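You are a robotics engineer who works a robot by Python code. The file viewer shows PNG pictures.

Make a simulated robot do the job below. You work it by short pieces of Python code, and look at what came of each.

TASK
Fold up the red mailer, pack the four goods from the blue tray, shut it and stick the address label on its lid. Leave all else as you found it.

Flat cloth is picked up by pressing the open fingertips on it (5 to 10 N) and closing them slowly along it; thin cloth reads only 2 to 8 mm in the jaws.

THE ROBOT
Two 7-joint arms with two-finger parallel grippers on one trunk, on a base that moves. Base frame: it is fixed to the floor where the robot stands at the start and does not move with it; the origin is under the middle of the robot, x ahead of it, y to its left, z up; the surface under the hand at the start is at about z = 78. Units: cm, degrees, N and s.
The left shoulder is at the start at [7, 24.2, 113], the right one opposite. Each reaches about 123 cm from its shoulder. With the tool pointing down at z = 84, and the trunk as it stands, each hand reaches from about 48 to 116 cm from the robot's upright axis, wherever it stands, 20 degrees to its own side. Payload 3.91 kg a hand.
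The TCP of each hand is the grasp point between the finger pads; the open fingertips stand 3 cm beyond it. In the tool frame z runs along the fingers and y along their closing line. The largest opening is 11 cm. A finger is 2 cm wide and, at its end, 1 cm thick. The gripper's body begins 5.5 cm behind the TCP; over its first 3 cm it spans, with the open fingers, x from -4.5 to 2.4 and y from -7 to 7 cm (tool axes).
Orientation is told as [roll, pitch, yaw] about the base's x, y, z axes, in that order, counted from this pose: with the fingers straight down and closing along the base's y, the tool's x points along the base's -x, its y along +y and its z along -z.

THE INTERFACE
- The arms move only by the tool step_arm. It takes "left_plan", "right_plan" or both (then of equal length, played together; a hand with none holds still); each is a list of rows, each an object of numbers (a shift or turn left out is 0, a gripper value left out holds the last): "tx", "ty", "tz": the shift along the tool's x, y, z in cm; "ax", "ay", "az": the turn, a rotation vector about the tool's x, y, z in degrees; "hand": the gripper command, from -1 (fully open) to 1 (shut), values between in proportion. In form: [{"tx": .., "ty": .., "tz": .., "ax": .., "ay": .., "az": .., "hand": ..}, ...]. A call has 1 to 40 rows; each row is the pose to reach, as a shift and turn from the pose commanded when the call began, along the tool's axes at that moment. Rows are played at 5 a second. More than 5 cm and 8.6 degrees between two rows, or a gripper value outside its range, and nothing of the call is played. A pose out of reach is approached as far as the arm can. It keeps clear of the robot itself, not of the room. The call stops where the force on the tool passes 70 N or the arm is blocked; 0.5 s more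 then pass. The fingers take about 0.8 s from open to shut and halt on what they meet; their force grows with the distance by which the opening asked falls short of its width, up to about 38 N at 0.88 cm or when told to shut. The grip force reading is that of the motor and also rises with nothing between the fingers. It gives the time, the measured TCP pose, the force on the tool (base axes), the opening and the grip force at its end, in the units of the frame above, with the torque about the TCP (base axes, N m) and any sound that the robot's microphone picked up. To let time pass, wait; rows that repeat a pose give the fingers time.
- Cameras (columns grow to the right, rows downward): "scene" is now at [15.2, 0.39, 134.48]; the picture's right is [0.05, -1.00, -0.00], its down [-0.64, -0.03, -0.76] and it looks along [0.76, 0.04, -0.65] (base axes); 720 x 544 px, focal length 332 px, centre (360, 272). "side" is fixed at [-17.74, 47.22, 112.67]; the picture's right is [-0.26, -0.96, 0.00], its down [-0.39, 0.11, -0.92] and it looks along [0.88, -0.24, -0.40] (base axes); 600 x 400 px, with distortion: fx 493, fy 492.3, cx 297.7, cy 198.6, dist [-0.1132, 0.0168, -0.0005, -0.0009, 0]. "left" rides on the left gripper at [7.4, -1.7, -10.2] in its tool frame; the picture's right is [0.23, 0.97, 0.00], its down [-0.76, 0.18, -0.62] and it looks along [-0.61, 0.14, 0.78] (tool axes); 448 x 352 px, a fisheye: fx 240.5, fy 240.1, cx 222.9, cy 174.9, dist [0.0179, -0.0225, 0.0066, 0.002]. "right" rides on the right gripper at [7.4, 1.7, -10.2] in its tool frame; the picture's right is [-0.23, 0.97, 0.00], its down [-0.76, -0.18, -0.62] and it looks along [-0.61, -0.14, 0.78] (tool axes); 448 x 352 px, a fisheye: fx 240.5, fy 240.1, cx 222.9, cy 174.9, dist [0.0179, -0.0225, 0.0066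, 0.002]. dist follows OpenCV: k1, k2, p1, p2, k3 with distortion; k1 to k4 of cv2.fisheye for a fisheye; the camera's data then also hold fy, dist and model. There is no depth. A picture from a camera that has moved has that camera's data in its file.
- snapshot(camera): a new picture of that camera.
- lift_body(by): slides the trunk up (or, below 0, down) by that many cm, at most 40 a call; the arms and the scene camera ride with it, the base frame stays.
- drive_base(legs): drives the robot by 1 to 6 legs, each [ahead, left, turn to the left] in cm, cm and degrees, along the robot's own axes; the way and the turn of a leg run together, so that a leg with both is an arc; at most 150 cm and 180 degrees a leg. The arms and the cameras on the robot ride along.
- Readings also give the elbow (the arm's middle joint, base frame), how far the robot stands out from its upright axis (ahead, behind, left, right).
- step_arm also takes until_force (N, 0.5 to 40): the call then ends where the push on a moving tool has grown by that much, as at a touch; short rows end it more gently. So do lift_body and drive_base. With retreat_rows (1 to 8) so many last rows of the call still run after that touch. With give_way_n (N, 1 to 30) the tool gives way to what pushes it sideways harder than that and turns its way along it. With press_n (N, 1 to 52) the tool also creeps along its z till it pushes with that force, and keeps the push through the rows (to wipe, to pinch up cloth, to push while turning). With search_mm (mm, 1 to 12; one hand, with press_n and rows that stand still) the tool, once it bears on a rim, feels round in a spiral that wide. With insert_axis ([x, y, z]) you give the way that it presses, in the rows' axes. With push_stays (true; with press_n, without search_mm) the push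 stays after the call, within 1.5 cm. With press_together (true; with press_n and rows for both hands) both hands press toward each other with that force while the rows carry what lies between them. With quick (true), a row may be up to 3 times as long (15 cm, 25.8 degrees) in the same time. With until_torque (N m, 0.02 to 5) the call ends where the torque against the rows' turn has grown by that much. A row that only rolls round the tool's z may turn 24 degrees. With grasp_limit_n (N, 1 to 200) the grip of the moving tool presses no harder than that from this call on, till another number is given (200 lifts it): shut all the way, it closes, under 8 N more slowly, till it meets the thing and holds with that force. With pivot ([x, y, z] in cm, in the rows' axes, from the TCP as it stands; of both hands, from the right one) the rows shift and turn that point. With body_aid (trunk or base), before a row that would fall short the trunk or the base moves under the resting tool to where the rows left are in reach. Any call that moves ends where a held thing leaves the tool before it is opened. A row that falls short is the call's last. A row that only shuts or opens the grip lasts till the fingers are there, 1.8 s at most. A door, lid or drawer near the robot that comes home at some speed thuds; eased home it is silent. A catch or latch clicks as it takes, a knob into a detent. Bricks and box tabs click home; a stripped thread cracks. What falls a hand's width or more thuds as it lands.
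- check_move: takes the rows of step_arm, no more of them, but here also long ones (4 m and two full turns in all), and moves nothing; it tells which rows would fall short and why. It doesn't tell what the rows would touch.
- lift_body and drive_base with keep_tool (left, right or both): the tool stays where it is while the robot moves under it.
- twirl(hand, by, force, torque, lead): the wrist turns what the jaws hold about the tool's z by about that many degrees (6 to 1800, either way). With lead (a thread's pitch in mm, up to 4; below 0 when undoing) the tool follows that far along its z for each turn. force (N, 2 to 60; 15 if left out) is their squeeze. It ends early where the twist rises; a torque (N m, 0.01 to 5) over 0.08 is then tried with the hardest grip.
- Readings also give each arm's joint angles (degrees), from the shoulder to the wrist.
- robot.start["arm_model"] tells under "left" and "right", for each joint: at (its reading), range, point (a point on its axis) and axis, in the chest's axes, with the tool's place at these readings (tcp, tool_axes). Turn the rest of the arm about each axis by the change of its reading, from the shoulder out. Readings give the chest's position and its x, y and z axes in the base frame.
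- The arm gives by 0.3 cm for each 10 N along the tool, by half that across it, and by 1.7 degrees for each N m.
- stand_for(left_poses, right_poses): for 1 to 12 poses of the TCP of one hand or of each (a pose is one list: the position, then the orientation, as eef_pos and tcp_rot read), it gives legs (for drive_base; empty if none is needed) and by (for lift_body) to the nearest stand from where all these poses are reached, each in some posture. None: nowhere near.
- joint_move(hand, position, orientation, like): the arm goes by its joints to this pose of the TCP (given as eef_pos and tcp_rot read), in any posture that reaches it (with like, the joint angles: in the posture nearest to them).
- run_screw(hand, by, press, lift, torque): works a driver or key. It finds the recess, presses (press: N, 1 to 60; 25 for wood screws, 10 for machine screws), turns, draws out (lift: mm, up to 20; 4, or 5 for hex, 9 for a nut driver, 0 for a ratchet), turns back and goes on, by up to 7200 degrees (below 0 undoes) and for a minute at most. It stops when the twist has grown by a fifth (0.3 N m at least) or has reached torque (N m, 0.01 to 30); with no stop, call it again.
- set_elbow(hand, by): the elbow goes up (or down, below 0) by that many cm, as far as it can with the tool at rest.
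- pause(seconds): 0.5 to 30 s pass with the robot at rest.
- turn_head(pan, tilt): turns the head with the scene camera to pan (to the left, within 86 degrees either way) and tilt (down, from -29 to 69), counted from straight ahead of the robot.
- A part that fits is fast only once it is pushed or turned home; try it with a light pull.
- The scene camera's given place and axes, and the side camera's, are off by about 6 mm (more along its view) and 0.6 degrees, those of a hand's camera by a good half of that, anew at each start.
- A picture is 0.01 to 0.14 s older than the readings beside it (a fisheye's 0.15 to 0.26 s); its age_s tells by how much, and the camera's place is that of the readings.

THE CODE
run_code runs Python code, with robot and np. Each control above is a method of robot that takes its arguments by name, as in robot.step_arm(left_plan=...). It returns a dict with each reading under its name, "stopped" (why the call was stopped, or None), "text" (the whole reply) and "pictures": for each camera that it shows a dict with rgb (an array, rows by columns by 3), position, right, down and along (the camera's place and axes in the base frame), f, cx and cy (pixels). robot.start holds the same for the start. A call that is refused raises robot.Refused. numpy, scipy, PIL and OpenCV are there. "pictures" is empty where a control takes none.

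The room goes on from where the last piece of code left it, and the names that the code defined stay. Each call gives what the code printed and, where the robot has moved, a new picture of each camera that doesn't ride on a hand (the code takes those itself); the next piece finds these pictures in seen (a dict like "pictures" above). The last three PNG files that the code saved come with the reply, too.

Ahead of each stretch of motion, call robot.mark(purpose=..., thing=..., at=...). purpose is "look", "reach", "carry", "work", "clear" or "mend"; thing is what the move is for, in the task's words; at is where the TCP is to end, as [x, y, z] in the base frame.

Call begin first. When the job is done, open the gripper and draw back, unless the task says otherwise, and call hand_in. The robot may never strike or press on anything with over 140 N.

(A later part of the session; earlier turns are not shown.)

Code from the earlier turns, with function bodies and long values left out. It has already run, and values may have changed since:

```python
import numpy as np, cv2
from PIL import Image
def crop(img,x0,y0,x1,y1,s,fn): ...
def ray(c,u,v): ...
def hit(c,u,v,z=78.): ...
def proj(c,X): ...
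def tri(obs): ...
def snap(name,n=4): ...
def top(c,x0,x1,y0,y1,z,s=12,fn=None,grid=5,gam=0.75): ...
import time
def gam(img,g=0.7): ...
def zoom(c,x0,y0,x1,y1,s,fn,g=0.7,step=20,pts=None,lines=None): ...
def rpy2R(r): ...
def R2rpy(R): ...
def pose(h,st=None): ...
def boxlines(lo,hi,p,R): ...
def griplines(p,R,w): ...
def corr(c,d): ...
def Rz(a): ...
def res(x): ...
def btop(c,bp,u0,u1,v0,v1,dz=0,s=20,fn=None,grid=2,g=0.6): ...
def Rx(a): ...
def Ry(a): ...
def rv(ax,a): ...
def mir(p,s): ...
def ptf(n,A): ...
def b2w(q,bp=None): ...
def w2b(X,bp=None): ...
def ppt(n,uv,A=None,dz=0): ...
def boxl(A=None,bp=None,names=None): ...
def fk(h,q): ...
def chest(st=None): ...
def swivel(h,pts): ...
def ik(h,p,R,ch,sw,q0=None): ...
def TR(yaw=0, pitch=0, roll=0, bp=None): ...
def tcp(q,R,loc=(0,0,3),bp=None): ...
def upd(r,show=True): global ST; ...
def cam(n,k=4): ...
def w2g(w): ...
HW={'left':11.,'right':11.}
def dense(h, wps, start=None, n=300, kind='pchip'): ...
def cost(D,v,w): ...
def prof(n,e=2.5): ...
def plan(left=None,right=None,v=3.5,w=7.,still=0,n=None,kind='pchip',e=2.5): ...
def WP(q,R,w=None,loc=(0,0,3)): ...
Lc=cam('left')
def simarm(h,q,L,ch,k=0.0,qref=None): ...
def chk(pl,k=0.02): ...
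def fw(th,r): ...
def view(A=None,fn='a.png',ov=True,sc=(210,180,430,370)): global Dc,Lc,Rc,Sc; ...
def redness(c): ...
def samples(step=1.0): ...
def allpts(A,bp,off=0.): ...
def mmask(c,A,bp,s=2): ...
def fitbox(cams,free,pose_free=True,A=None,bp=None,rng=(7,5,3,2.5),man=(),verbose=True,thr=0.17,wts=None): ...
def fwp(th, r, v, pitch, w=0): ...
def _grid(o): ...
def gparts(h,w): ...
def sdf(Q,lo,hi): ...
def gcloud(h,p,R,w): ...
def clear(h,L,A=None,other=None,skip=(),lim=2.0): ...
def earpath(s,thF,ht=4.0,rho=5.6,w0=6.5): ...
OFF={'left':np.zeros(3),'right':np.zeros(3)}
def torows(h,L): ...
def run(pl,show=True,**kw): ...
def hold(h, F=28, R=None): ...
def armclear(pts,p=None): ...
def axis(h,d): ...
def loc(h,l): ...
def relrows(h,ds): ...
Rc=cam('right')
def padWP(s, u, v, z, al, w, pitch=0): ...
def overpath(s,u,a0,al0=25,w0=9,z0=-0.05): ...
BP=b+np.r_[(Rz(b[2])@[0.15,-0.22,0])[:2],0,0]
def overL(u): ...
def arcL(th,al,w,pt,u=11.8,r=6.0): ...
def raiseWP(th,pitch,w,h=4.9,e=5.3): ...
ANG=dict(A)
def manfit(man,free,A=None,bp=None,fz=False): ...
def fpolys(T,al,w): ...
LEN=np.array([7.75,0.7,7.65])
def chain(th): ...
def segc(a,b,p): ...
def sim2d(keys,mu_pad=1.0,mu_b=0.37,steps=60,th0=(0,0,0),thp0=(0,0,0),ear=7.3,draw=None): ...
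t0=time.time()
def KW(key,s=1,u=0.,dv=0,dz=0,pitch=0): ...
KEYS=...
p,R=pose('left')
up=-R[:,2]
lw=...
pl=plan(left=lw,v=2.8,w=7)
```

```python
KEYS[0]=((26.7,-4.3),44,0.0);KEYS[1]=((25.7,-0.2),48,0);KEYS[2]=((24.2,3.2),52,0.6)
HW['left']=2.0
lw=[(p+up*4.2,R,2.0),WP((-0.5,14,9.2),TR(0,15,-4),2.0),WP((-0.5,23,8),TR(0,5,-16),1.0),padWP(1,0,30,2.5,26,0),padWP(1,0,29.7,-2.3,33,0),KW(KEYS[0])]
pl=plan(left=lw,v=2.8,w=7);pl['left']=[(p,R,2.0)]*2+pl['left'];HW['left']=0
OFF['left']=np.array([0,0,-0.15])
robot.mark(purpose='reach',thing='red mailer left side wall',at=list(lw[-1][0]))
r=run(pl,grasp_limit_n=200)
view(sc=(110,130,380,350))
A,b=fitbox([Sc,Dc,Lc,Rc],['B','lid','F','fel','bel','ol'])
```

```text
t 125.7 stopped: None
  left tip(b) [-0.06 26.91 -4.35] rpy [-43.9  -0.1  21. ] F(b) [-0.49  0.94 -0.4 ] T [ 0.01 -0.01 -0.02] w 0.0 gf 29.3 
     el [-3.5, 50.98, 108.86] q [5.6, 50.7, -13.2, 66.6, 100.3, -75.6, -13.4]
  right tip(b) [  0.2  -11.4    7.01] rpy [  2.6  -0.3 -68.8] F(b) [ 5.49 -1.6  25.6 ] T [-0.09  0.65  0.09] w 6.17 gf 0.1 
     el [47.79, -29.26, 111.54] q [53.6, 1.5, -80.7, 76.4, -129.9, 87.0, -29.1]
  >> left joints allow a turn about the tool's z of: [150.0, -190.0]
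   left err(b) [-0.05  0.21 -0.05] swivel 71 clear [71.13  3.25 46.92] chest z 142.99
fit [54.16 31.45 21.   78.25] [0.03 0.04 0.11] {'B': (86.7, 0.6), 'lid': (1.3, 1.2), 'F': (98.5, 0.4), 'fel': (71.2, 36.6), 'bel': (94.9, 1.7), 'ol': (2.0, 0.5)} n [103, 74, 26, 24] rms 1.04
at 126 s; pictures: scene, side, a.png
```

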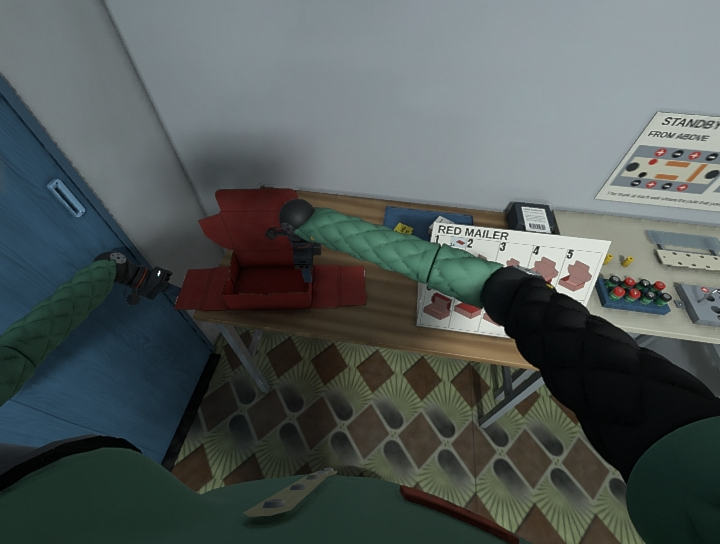

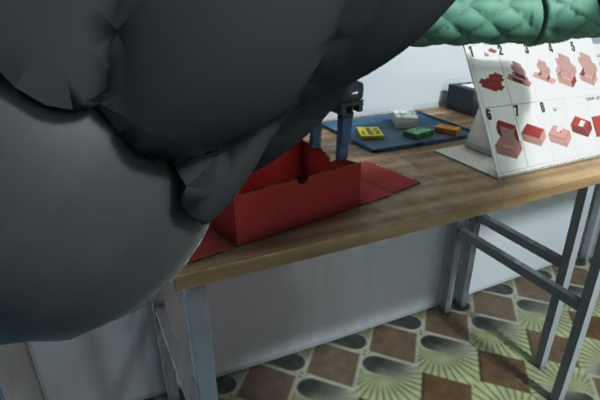

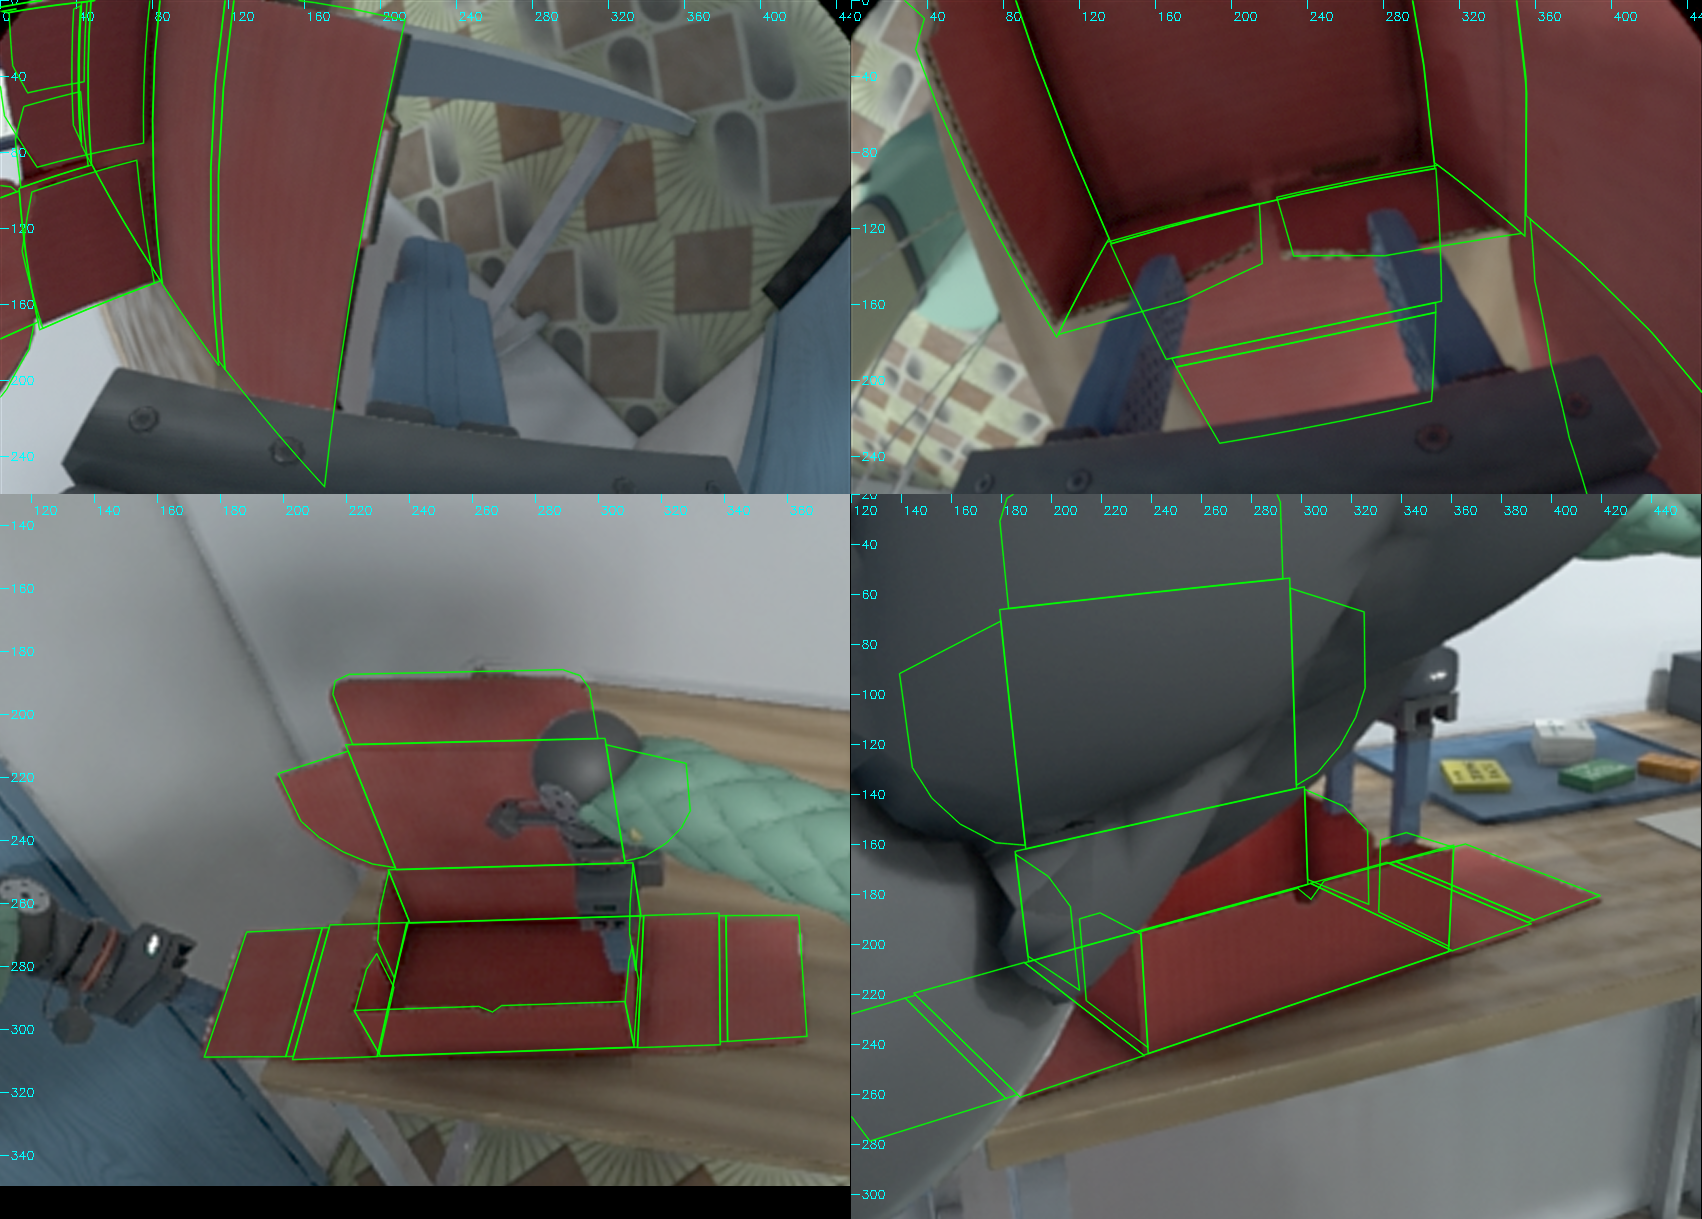

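```python
ANG.update(B=87.5,lid=1,F=90.5,fel=90,bel=91)
robot.mark(purpose='work',thing='red mailer left side wall',at=list(KW(KEYS[-1])[0]))
pl=plan(left=[KW(k) for k in KEYS[1:6]],v=1.3,w=5,still=1)
r=run(pl)
ANG.update(ol=87,gl=14,il=11)
view(sc=(130,130,400,350))
```

```text
t 129.6 stopped: None
  left tip(b) [ 0.08 13.63  7.98] rpy [-55.1   0.1  21.7] F(b) [ 0.49  2.92 -1.4 ] T [ 0.02 -0.02 -0.03] w 5.47 gf 0.2 
     el [-5.61, 51.24, 109.23] q [2.3, 51.4, -9.8, 85.3, 107.4, -73.4, 1.0]
  right tip(b) [  0.12 -11.52   6.97] rpy [  2.7  -0.5 -68.6] F(b) [ 2.76 -3.65 26.6 ] T [-0.15  0.65  0.1 ] w 6.17 gf 0.1 
     el [48.08, -29.02, 111.65] q [53.6, 1.5, -80.7, 76.3, -129.9, 87.1, -29.2]
  >> left joints allow a turn about the tool's z of: [170.0, -180.0]
   left err(b) [ 0.07 -0.06 -0.01] swivel 66 clear [59.58  8.44 44.6 ] chest z 143.01
at 130 s; pictures: scene, side, a.png
```

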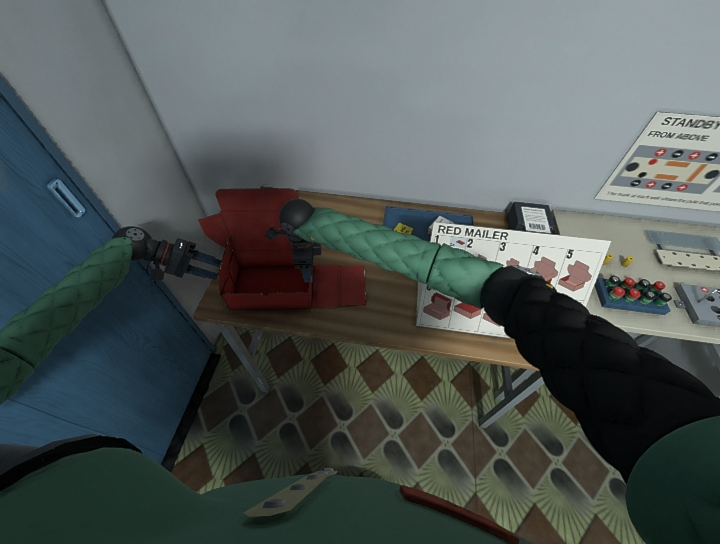

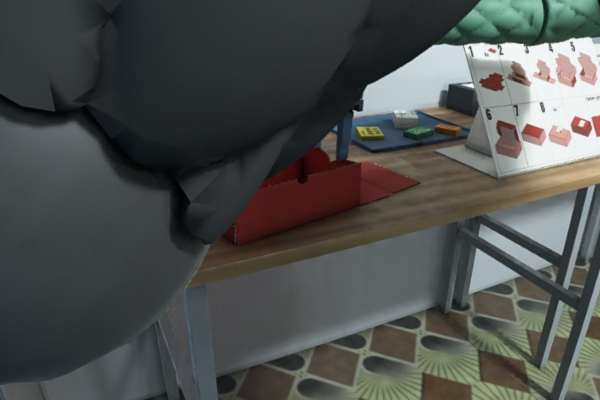

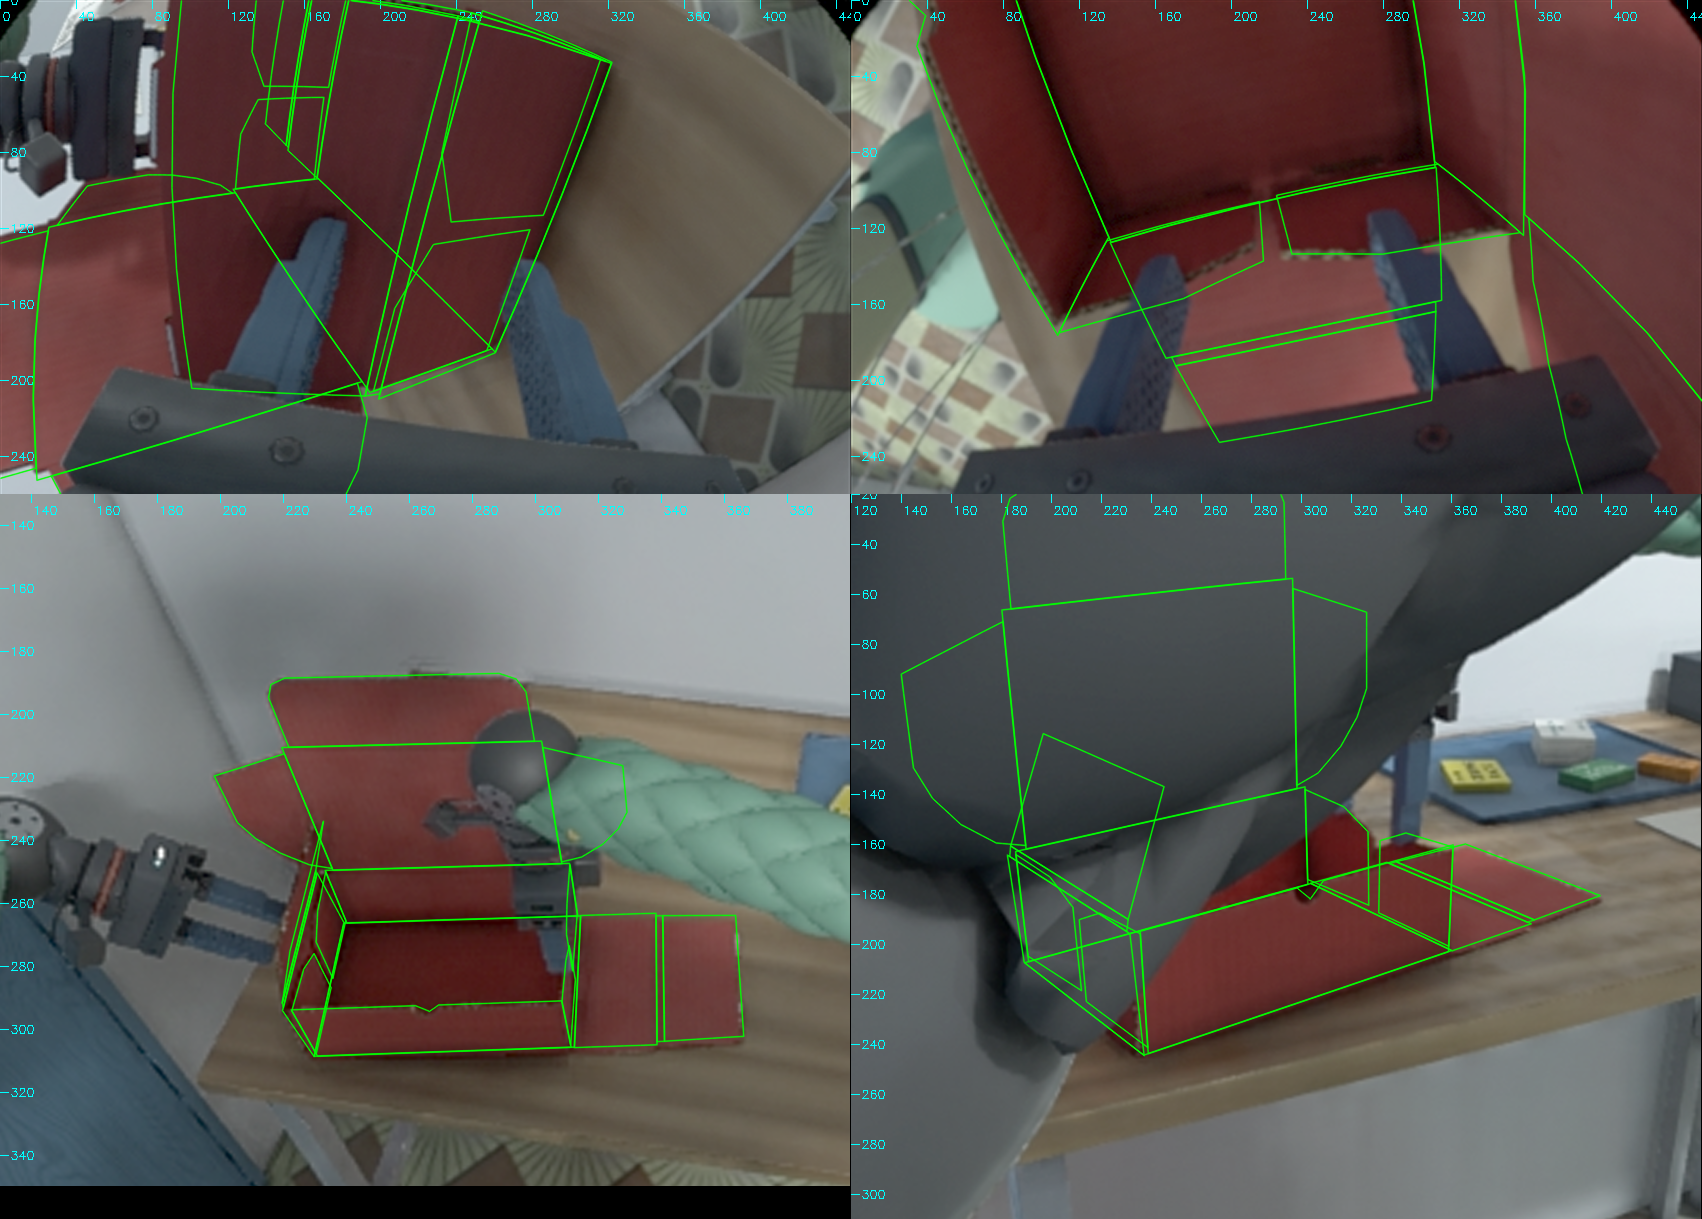

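```python
pl=plan(left=[KW(k) for k in KEYS[6:9]],v=1.0,w=4,still=2)
clear('left',pl['left'],skip=('ol','gl','il'),lim=2.5)
r=run(pl)
ANG.update(ol=90,gl=68,il=51)
view(sc=(130,130,400,350))
```

```text
left 19 near: {('f+', 'fel'): (0.52, 6), ('f+', 'bel'): (0.66, 6)}
t 133.5 stopped: None
  left tip(b) [-0.08 10.1   6.17] rpy [-8.1 -0.2 21.2] F(b) [0.01 1.39 3.5 ] T [-0.07  0.03 -0.01] w 4.87 gf 0.4 
     el [1.2, 54.01, 113.18] q [16.0, 55.6, -31.8, 100.1, 61.4, -79.9, 36.7]
  right tip(b) [  0.1  -11.45   7.12] rpy [  2.5  -0.3 -68.5] F(b) [ 2.5  -0.76 27.4 ] T [-0.09  0.8   0.08] w 6.18 gf 0.1 
     el [47.87, -28.63, 111.53] q [53.6, 1.3, -80.7, 76.1, -129.7, 87.1, -29.3]
  >> left joints allow a turn about the tool's z of: [210.0, -200.0]
   left err(b) [-0.09  0.09  0.24] swivel 71 clear [48.96  7.18 42.75] chest z 143.09
at 134 s; pictures: scene, side, a.png
```

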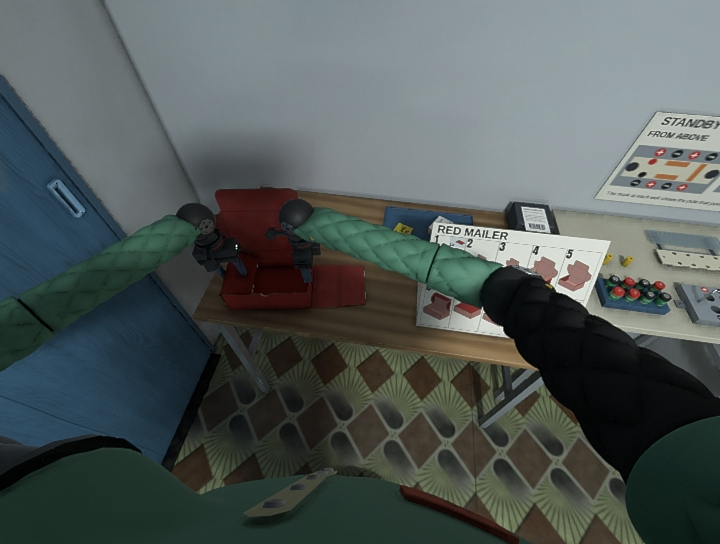

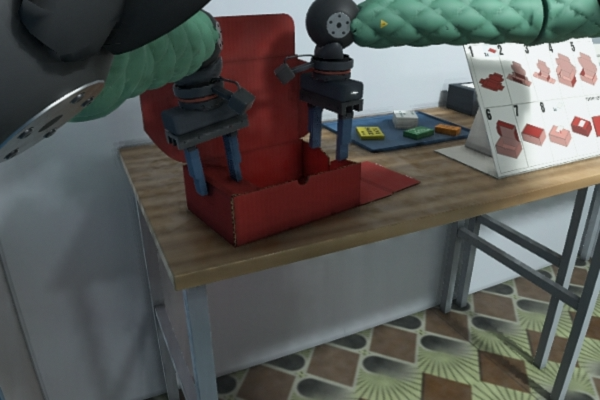

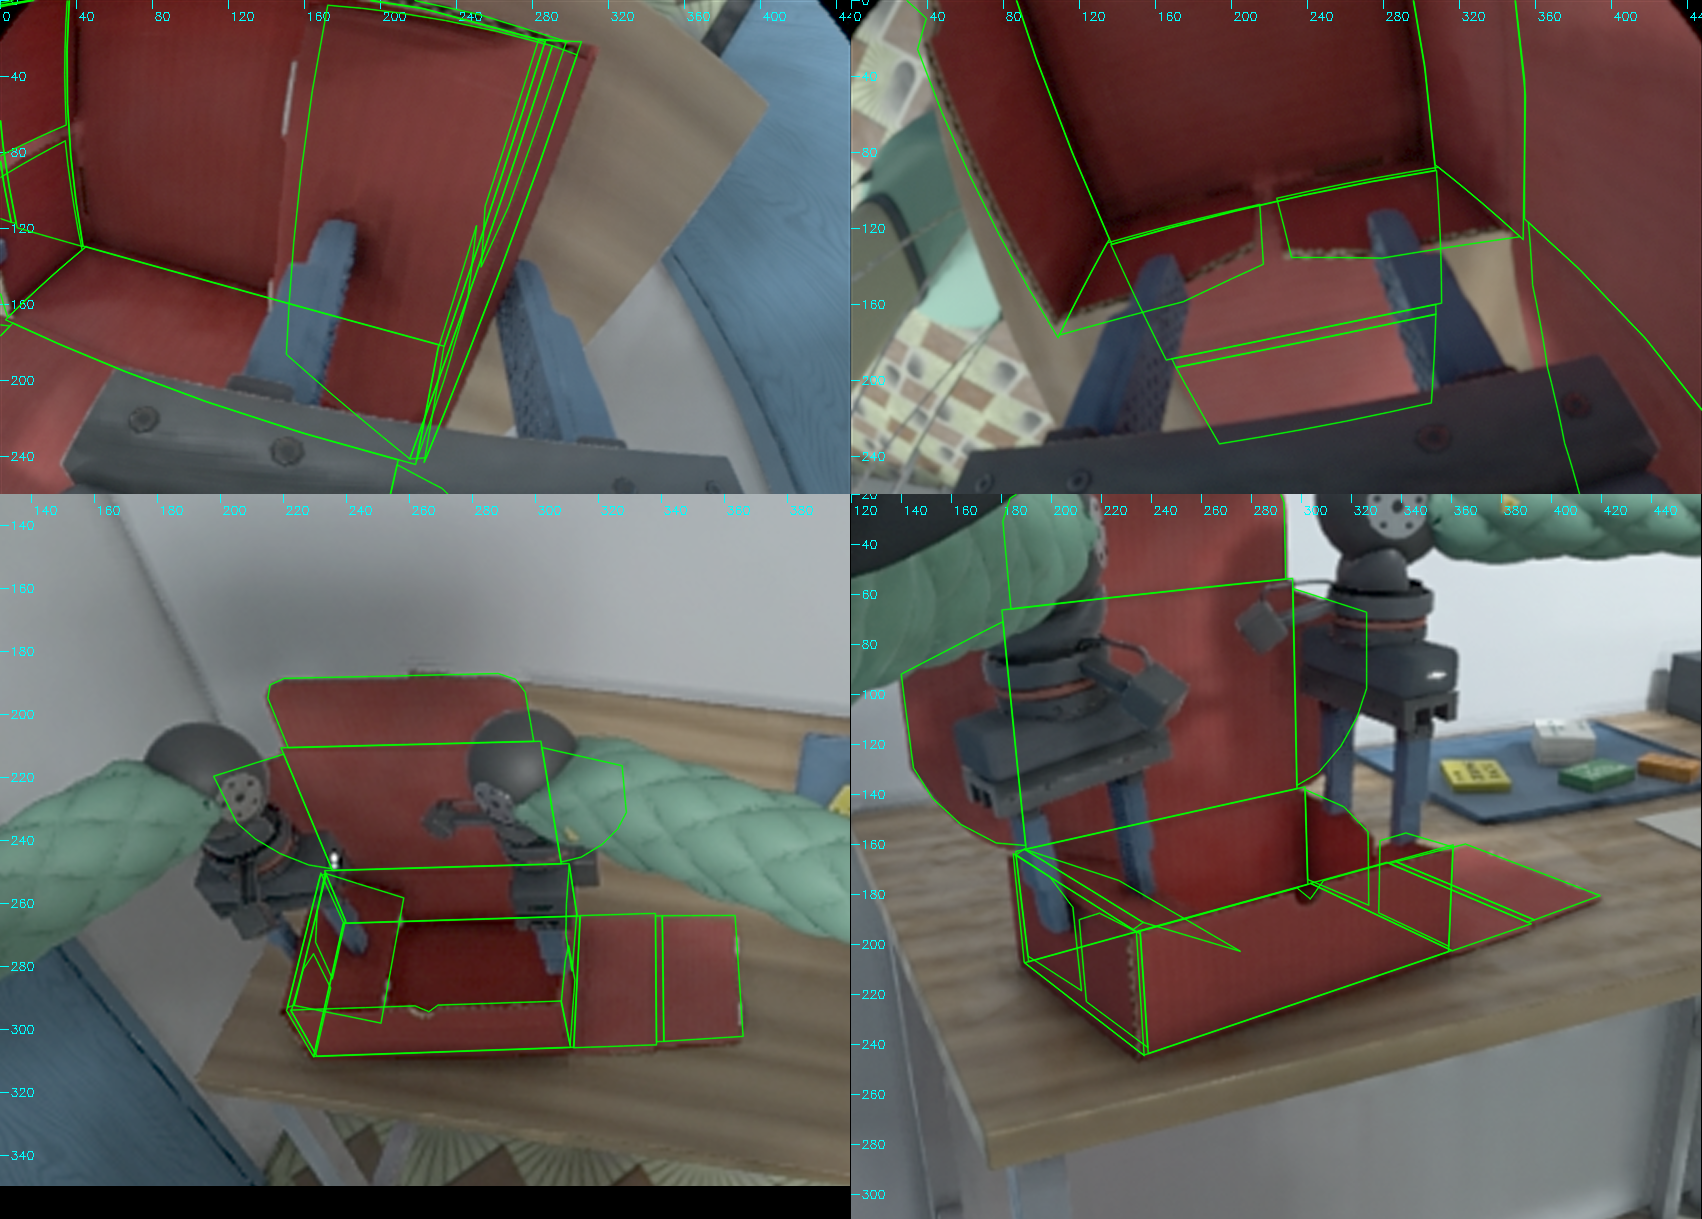

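```python
pl=plan(left=[KW(k) for k in KEYS[9:]],v=0.55,w=4,still=3)
r=run(pl)
ANG.update(ol=90,gl=90,il=90)
view(sc=(130,130,400,350))
```

```text
t 136.4 stopped: None
  left tip(b) [ 0.05 11.25  3.04] rpy [-0.6 -0.1 20.9] F(b) [-0.74 -7.12  9.4 ] T [-0.32 -0.   -0.1 ] w 1.61 gf 11.2 
     el [2.22, 53.29, 112.38] q [17.4, 54.2, -35.5, 97.8, 54.3, -82.0, 37.9]
  right tip(b) [  0.06 -11.47   7.14] rpy [  2.5  -0.2 -68.9] F(b) [ 1.   -0.18 26.6 ] T [-0.05  0.64 -0.08] w 6.16 gf 0.1 
     el [47.8, -28.92, 111.5] q [53.5, 1.3, -80.6, 76.1, -129.8, 87.0, -29.0]
  >> left joints allow a turn about the tool's z of: [220.0, -200.0]
   left err(b) [ 0.04 -0.47  0.24] swivel 72 clear [48.78  8.14 42.59] chest z 143.11
at 136 s; pictures: scene, side, a.png
```

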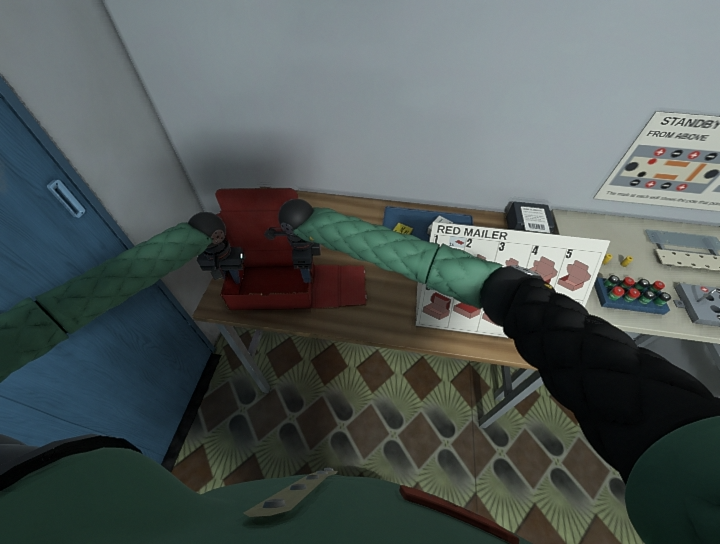

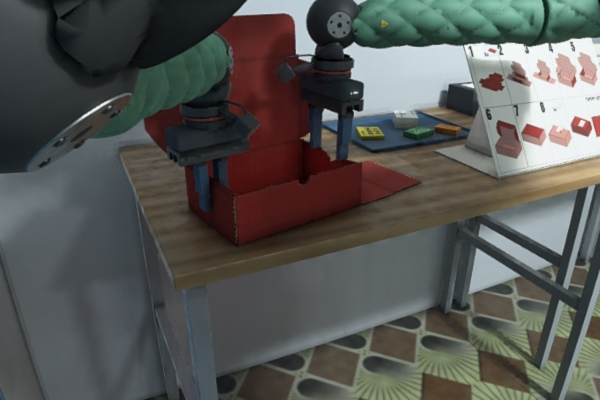

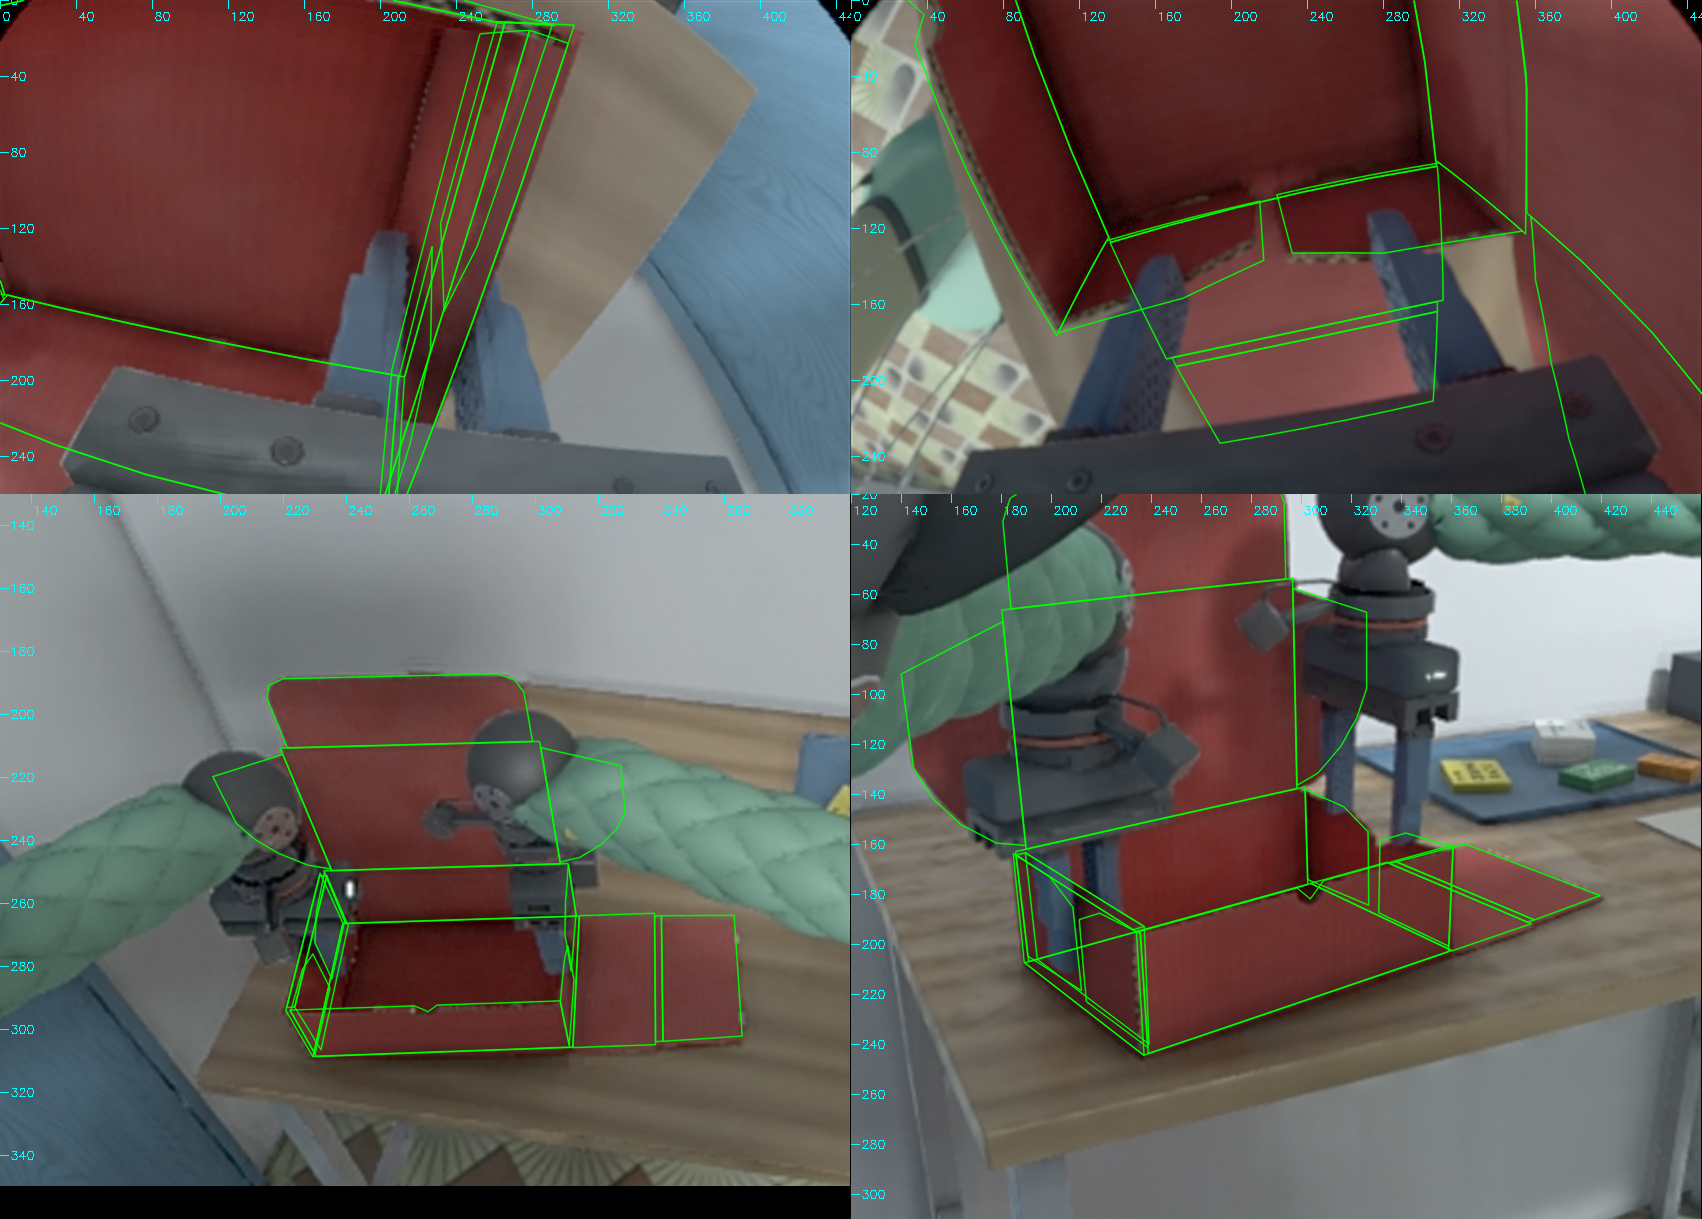

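```python
Lc=cam('left',8)
zoom(Lc,150,0,330,240,5.5,'a.png',0.5,10)
for uv in [(233,18),(217,75),(206,120)]: print(w2b(hit(Lc,*uv,78.3)))
zoom(Sc,205,235,275,315,12,'b.png',0.5,10);
```

```text
[-7.02 10.23  0.05]
[-3.09 10.1   0.05]
[ 0.35 10.04  0.05]
at 136 s; pictures: a.png, b.png
```

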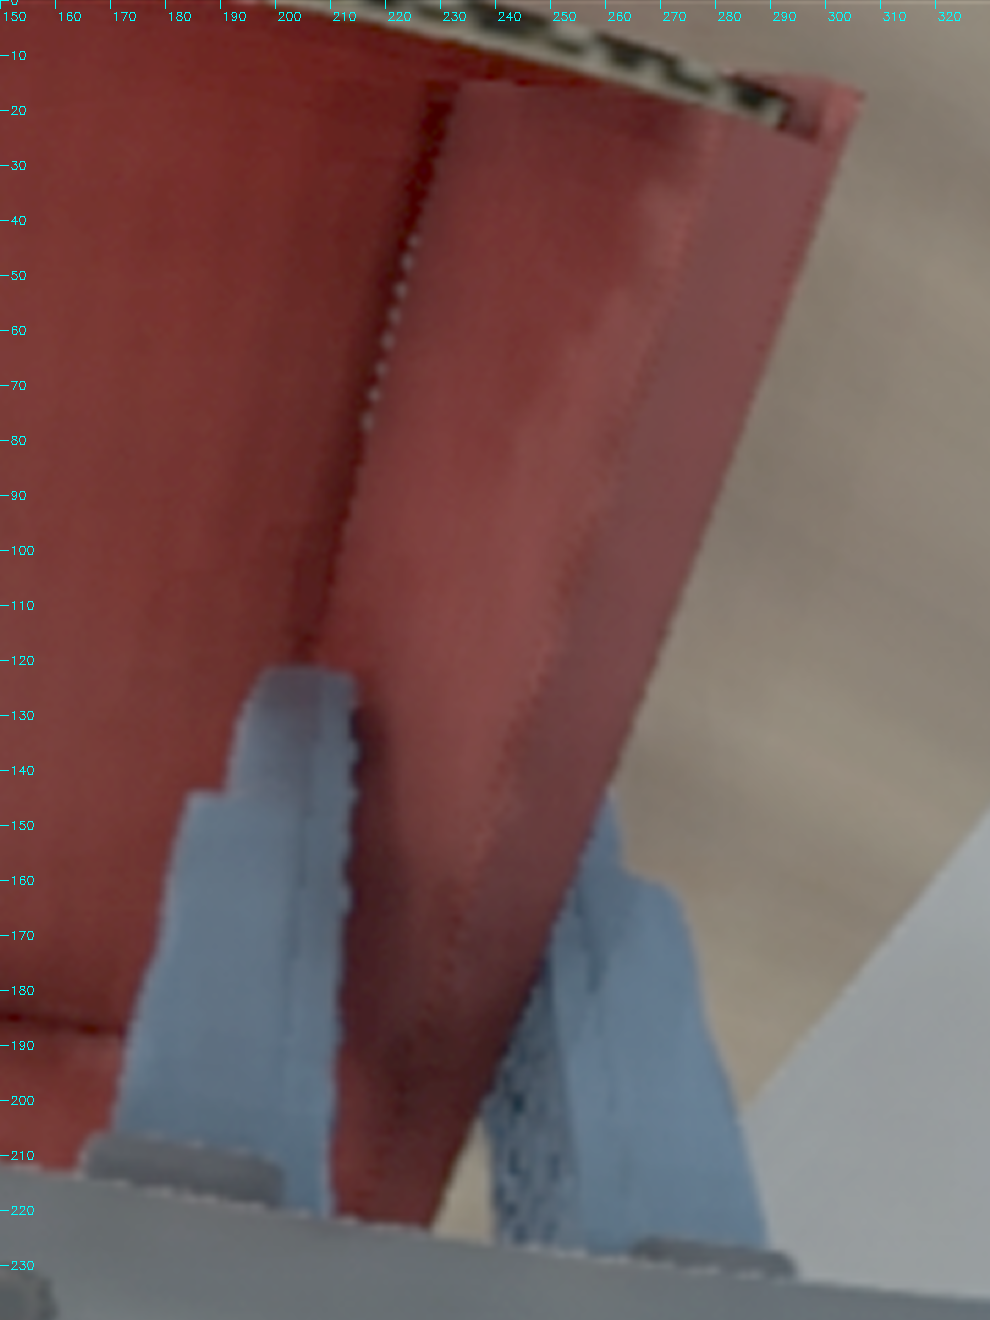

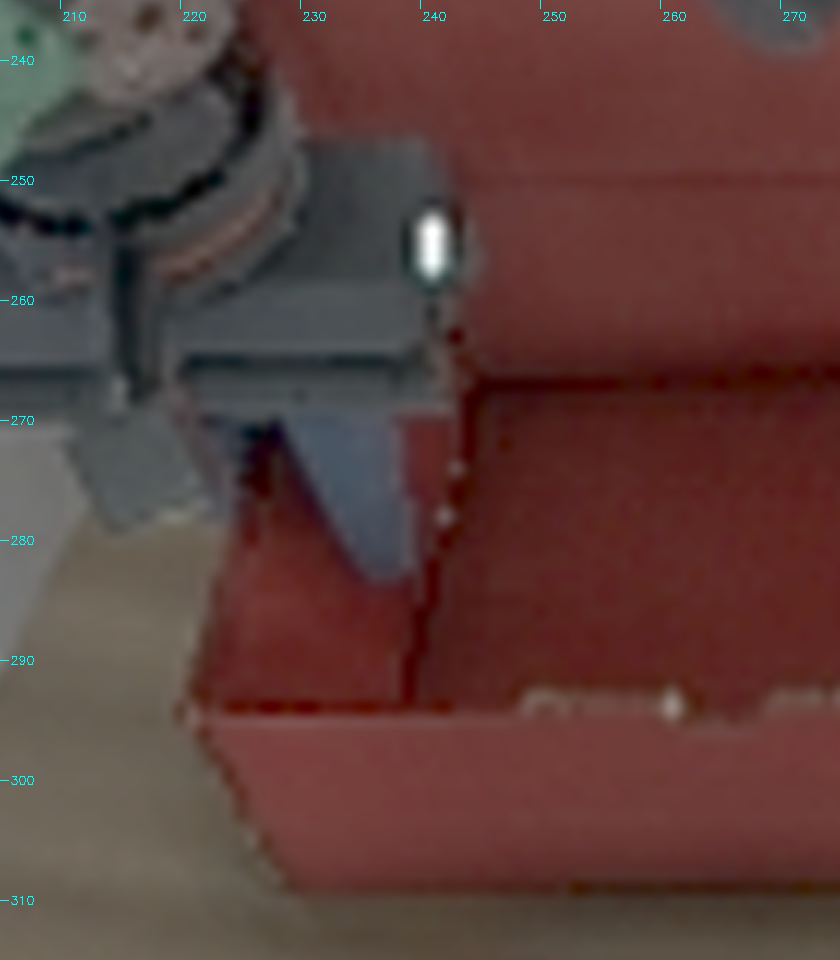

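```python
rows=relrows('left',[(0,0,0.25),(0,0,0.5),(0,0,0.55),(0,0,0.55),(0,0,0.55),(0,0,0.55)])
for r_,w in zip(rows,[1.3,1.3,0.7,0.7,0.7,0.7]): r_['hand']=w2g(w)
r=upd(robot.step_arm(left_plan=rows));HW['left']=0.7
Lc=cam('left',8)
zoom(Lc,150,0,330,240,4.5,'a.png',0.5,10);
```

```text
t 137.9 stopped: None
  left tip(b) [ 0.01 11.6   3.14] rpy [ 0.1 -0.1 21.1] F(b) [-2.87  0.9  -1.  ] T [ 0.01 -0.07 -0.1 ] w 0.9 gf 13.4 
     el [2.02, 53.31, 112.62] q [17.5, 54.4, -35.6, 98.2, 53.8, -82.5, 38.4]
  right tip(b) [  0.06 -11.41   7.14] rpy [  2.6  -0.3 -68.6] F(b) [ 1.89  0.98 26.5 ] T [-0.08  0.63  0.  ] w 6.15 gf 0.2 
     el [47.85, -29.04, 111.74] q [53.5, 1.4, -80.7, 76.4, -129.9, 87.0, -29.0]
  >> left joints allow a turn about the tool's z of: [220.0, -200.0]
at 138 s; pictures: scene, side, a.png
```

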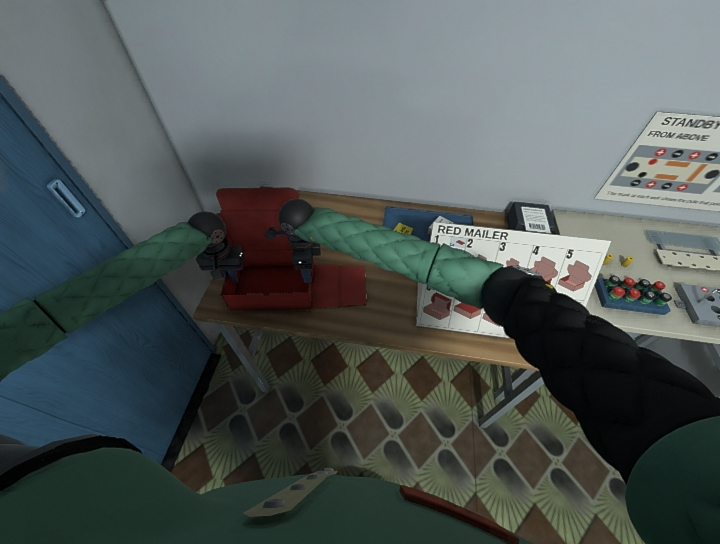

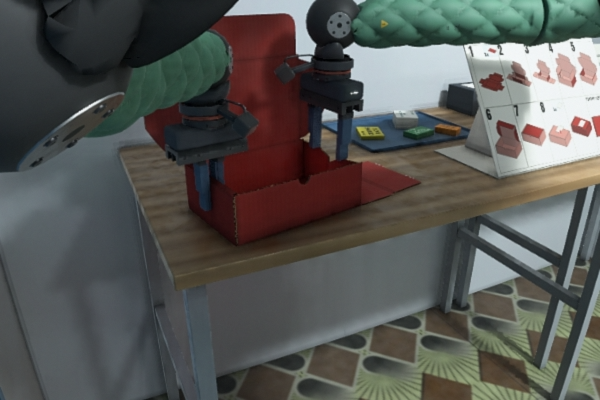

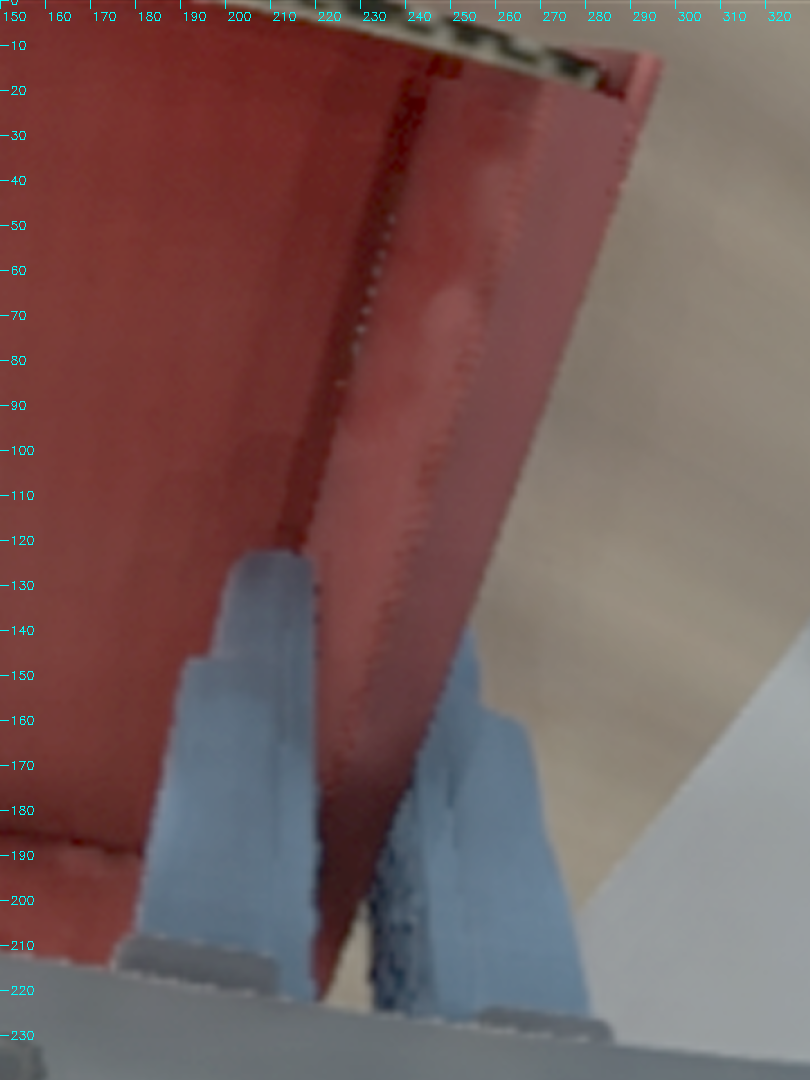

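```python
print(r['text'][-400:])
r=upd(robot.step_arm(left_plan=relrows('left',[(0,0,-0.3),(0,0,-0.6),(0,0,-0.9),(0,0,-1.1),(0,0,-1.1),(0,0,-1.1)])))
print([k for k in r if k not in robot.start])
Lc=cam('left',8)
zoom(Lc,150,0,330,240,4.5,'a.png',0.5,10);
```

```text
-129.9, 87.0, -29.0]
right_elbow: [47.85, -29.04, 111.74]
left joints allow a turn about the tool's z of: [220.0, -200.0]
trunk travel left (down, up): [-87.7, 6.3]
robot x, y, heading: [-6.09, -15.81, 9.6]
stands out: [76.1, 27.0, 77.2, 31.1]
chest position: [-5.37, -15.32, 143.1]
chest axes: [[0.9854, 0.1702, -0.0064], [-0.1702, 0.9854, -0.004], [0.0057, 0.005, 1.0]]
head pan, tilt: [9.0, 51.9]
t 139.2 stopped: None
  left tip(b) [ 0.   11.71  2.86] rpy [ 0.  -0.2 20.9] F(b) [-3.34  0.23 15.3 ] T [ 0.    0.01 -0.14] w 0.92 gf 13.7 
     el [2.26, 53.08, 112.53] q [17.5, 54.1, -35.6, 97.5, 53.7, -82.1, 37.9]
  right tip(b) [  0.06 -11.41   7.14] rpy [  2.6   0.1 -68.9] F(b) [ 2.42  0.99 26.9 ] T [-0.04  0.66 -0.1 ] w 6.15 gf 0.2 
     el [47.74, -29.07, 111.61] q [53.5, 1.3, -80.6, 76.0, -129.9, 86.9, -29.0]
  >> left joints allow a turn about the tool's z of: [220.0, -200.0]
['left_mean force', 'right_mean force', 'right_still pressing with', "left joints allow a turn about the tool's z of"]
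at 139 s; pictures: scene, side, a.png
```

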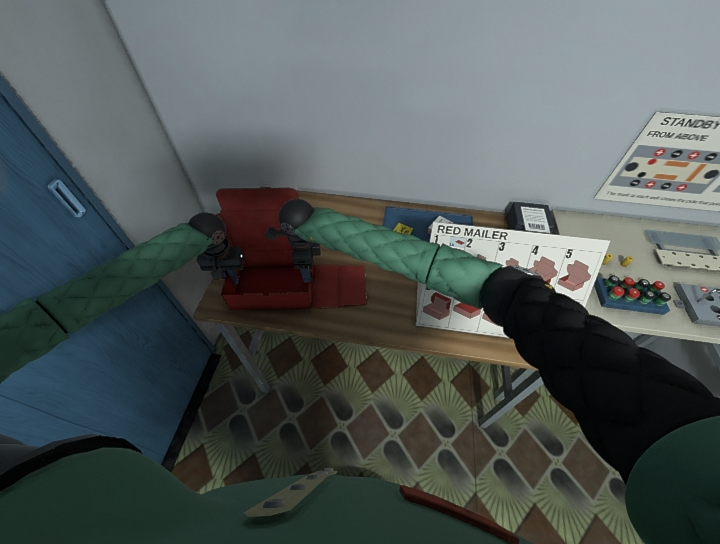

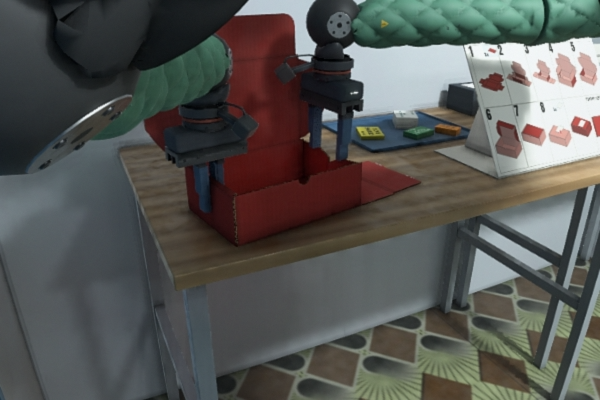

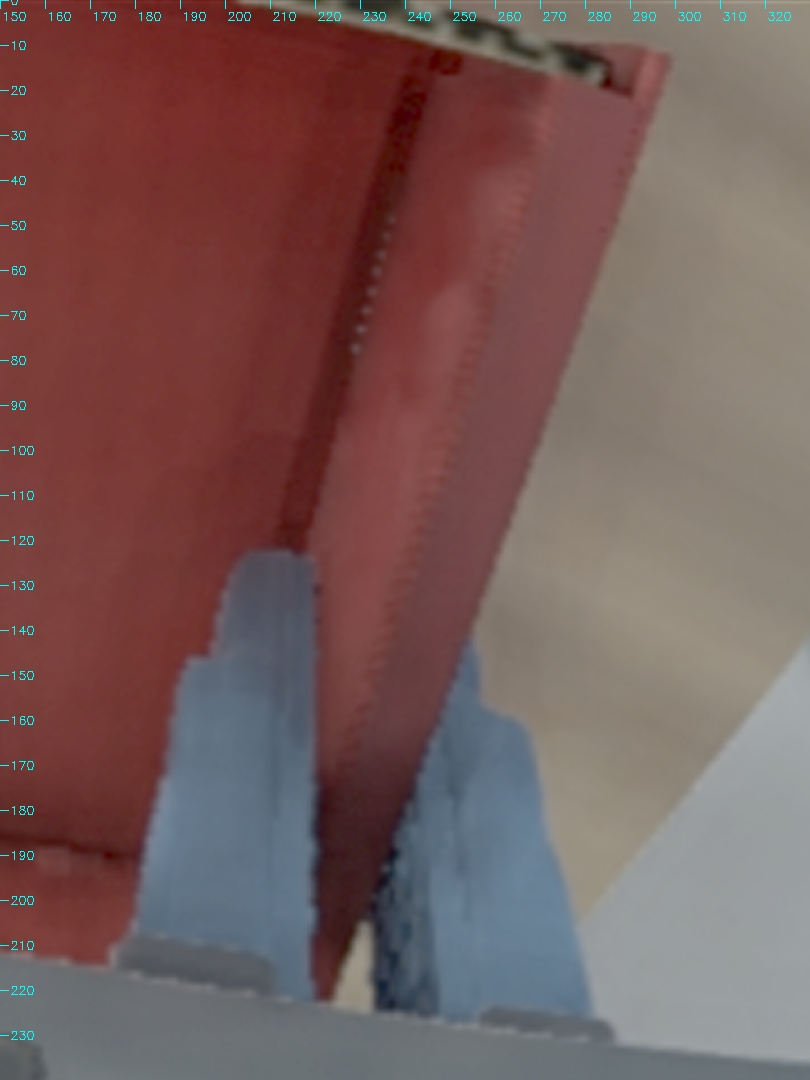

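```python
for nm,uv,z in [('tab a',(237.3,48.5),0.15),('tab b',(229,77.5),0.15),('foot front',(246,15),0.4),('foot mid',(218,118),0.4),('shadow edge',(224,77),0.05),('ridge in',(262,60),8.0),('ridge out',(281,62),7.8),('ridge in2',(243,130),8.0),('ridge out2',(257,130),7.8),('front wall top end',(283,16),7.6),('outer top front',(298,12),7.7)]:
    print(nm,w2b(hit(Lc,*uv,BP[3]+z)))
Sc=cam('scene',8);Dc=cam('side',8)
a1=zoom(Sc,205,235,275,315,10,None,0.5,10,lines=boxl(names=['base']));a2=zoom(Dc,170,140,270,254,7,None,0.5,10)
Image.fromarray(np.hstack([a1[:795],a2[:795]])).save('b.png')
zoom(Lc,200,0,310,110,10,'a.png',0.45,10,lines=[b2w([[-5.7,11.2,0.05],[-2.6,11.2,0.05],[-2.6,11.7,0.05],[-5.7,11.7,0.05],[-5.7,11.2,0.05]])]);
```

```text
tab a [-5.21 11.17  0.15]
tab b [-3.21 11.12  0.15]
foot front [-7.44 11.14  0.4 ]
foot mid [-0.27 11.04  0.4 ]
shadow edge [-3.14 10.81  0.05]
ridge in [-6.1  11.31  8.  ]
ridge out [-6.18 11.97  7.8 ]
ridge in2 [-3.52 11.39  8.  ]
ridge out2 [-3.54 11.93  7.8 ]
front wall top end [-7.67 11.63  7.6 ]
outer top front [-7.96 12.03  7.7 ]
at 139 s; pictures: b.png, a.png
```

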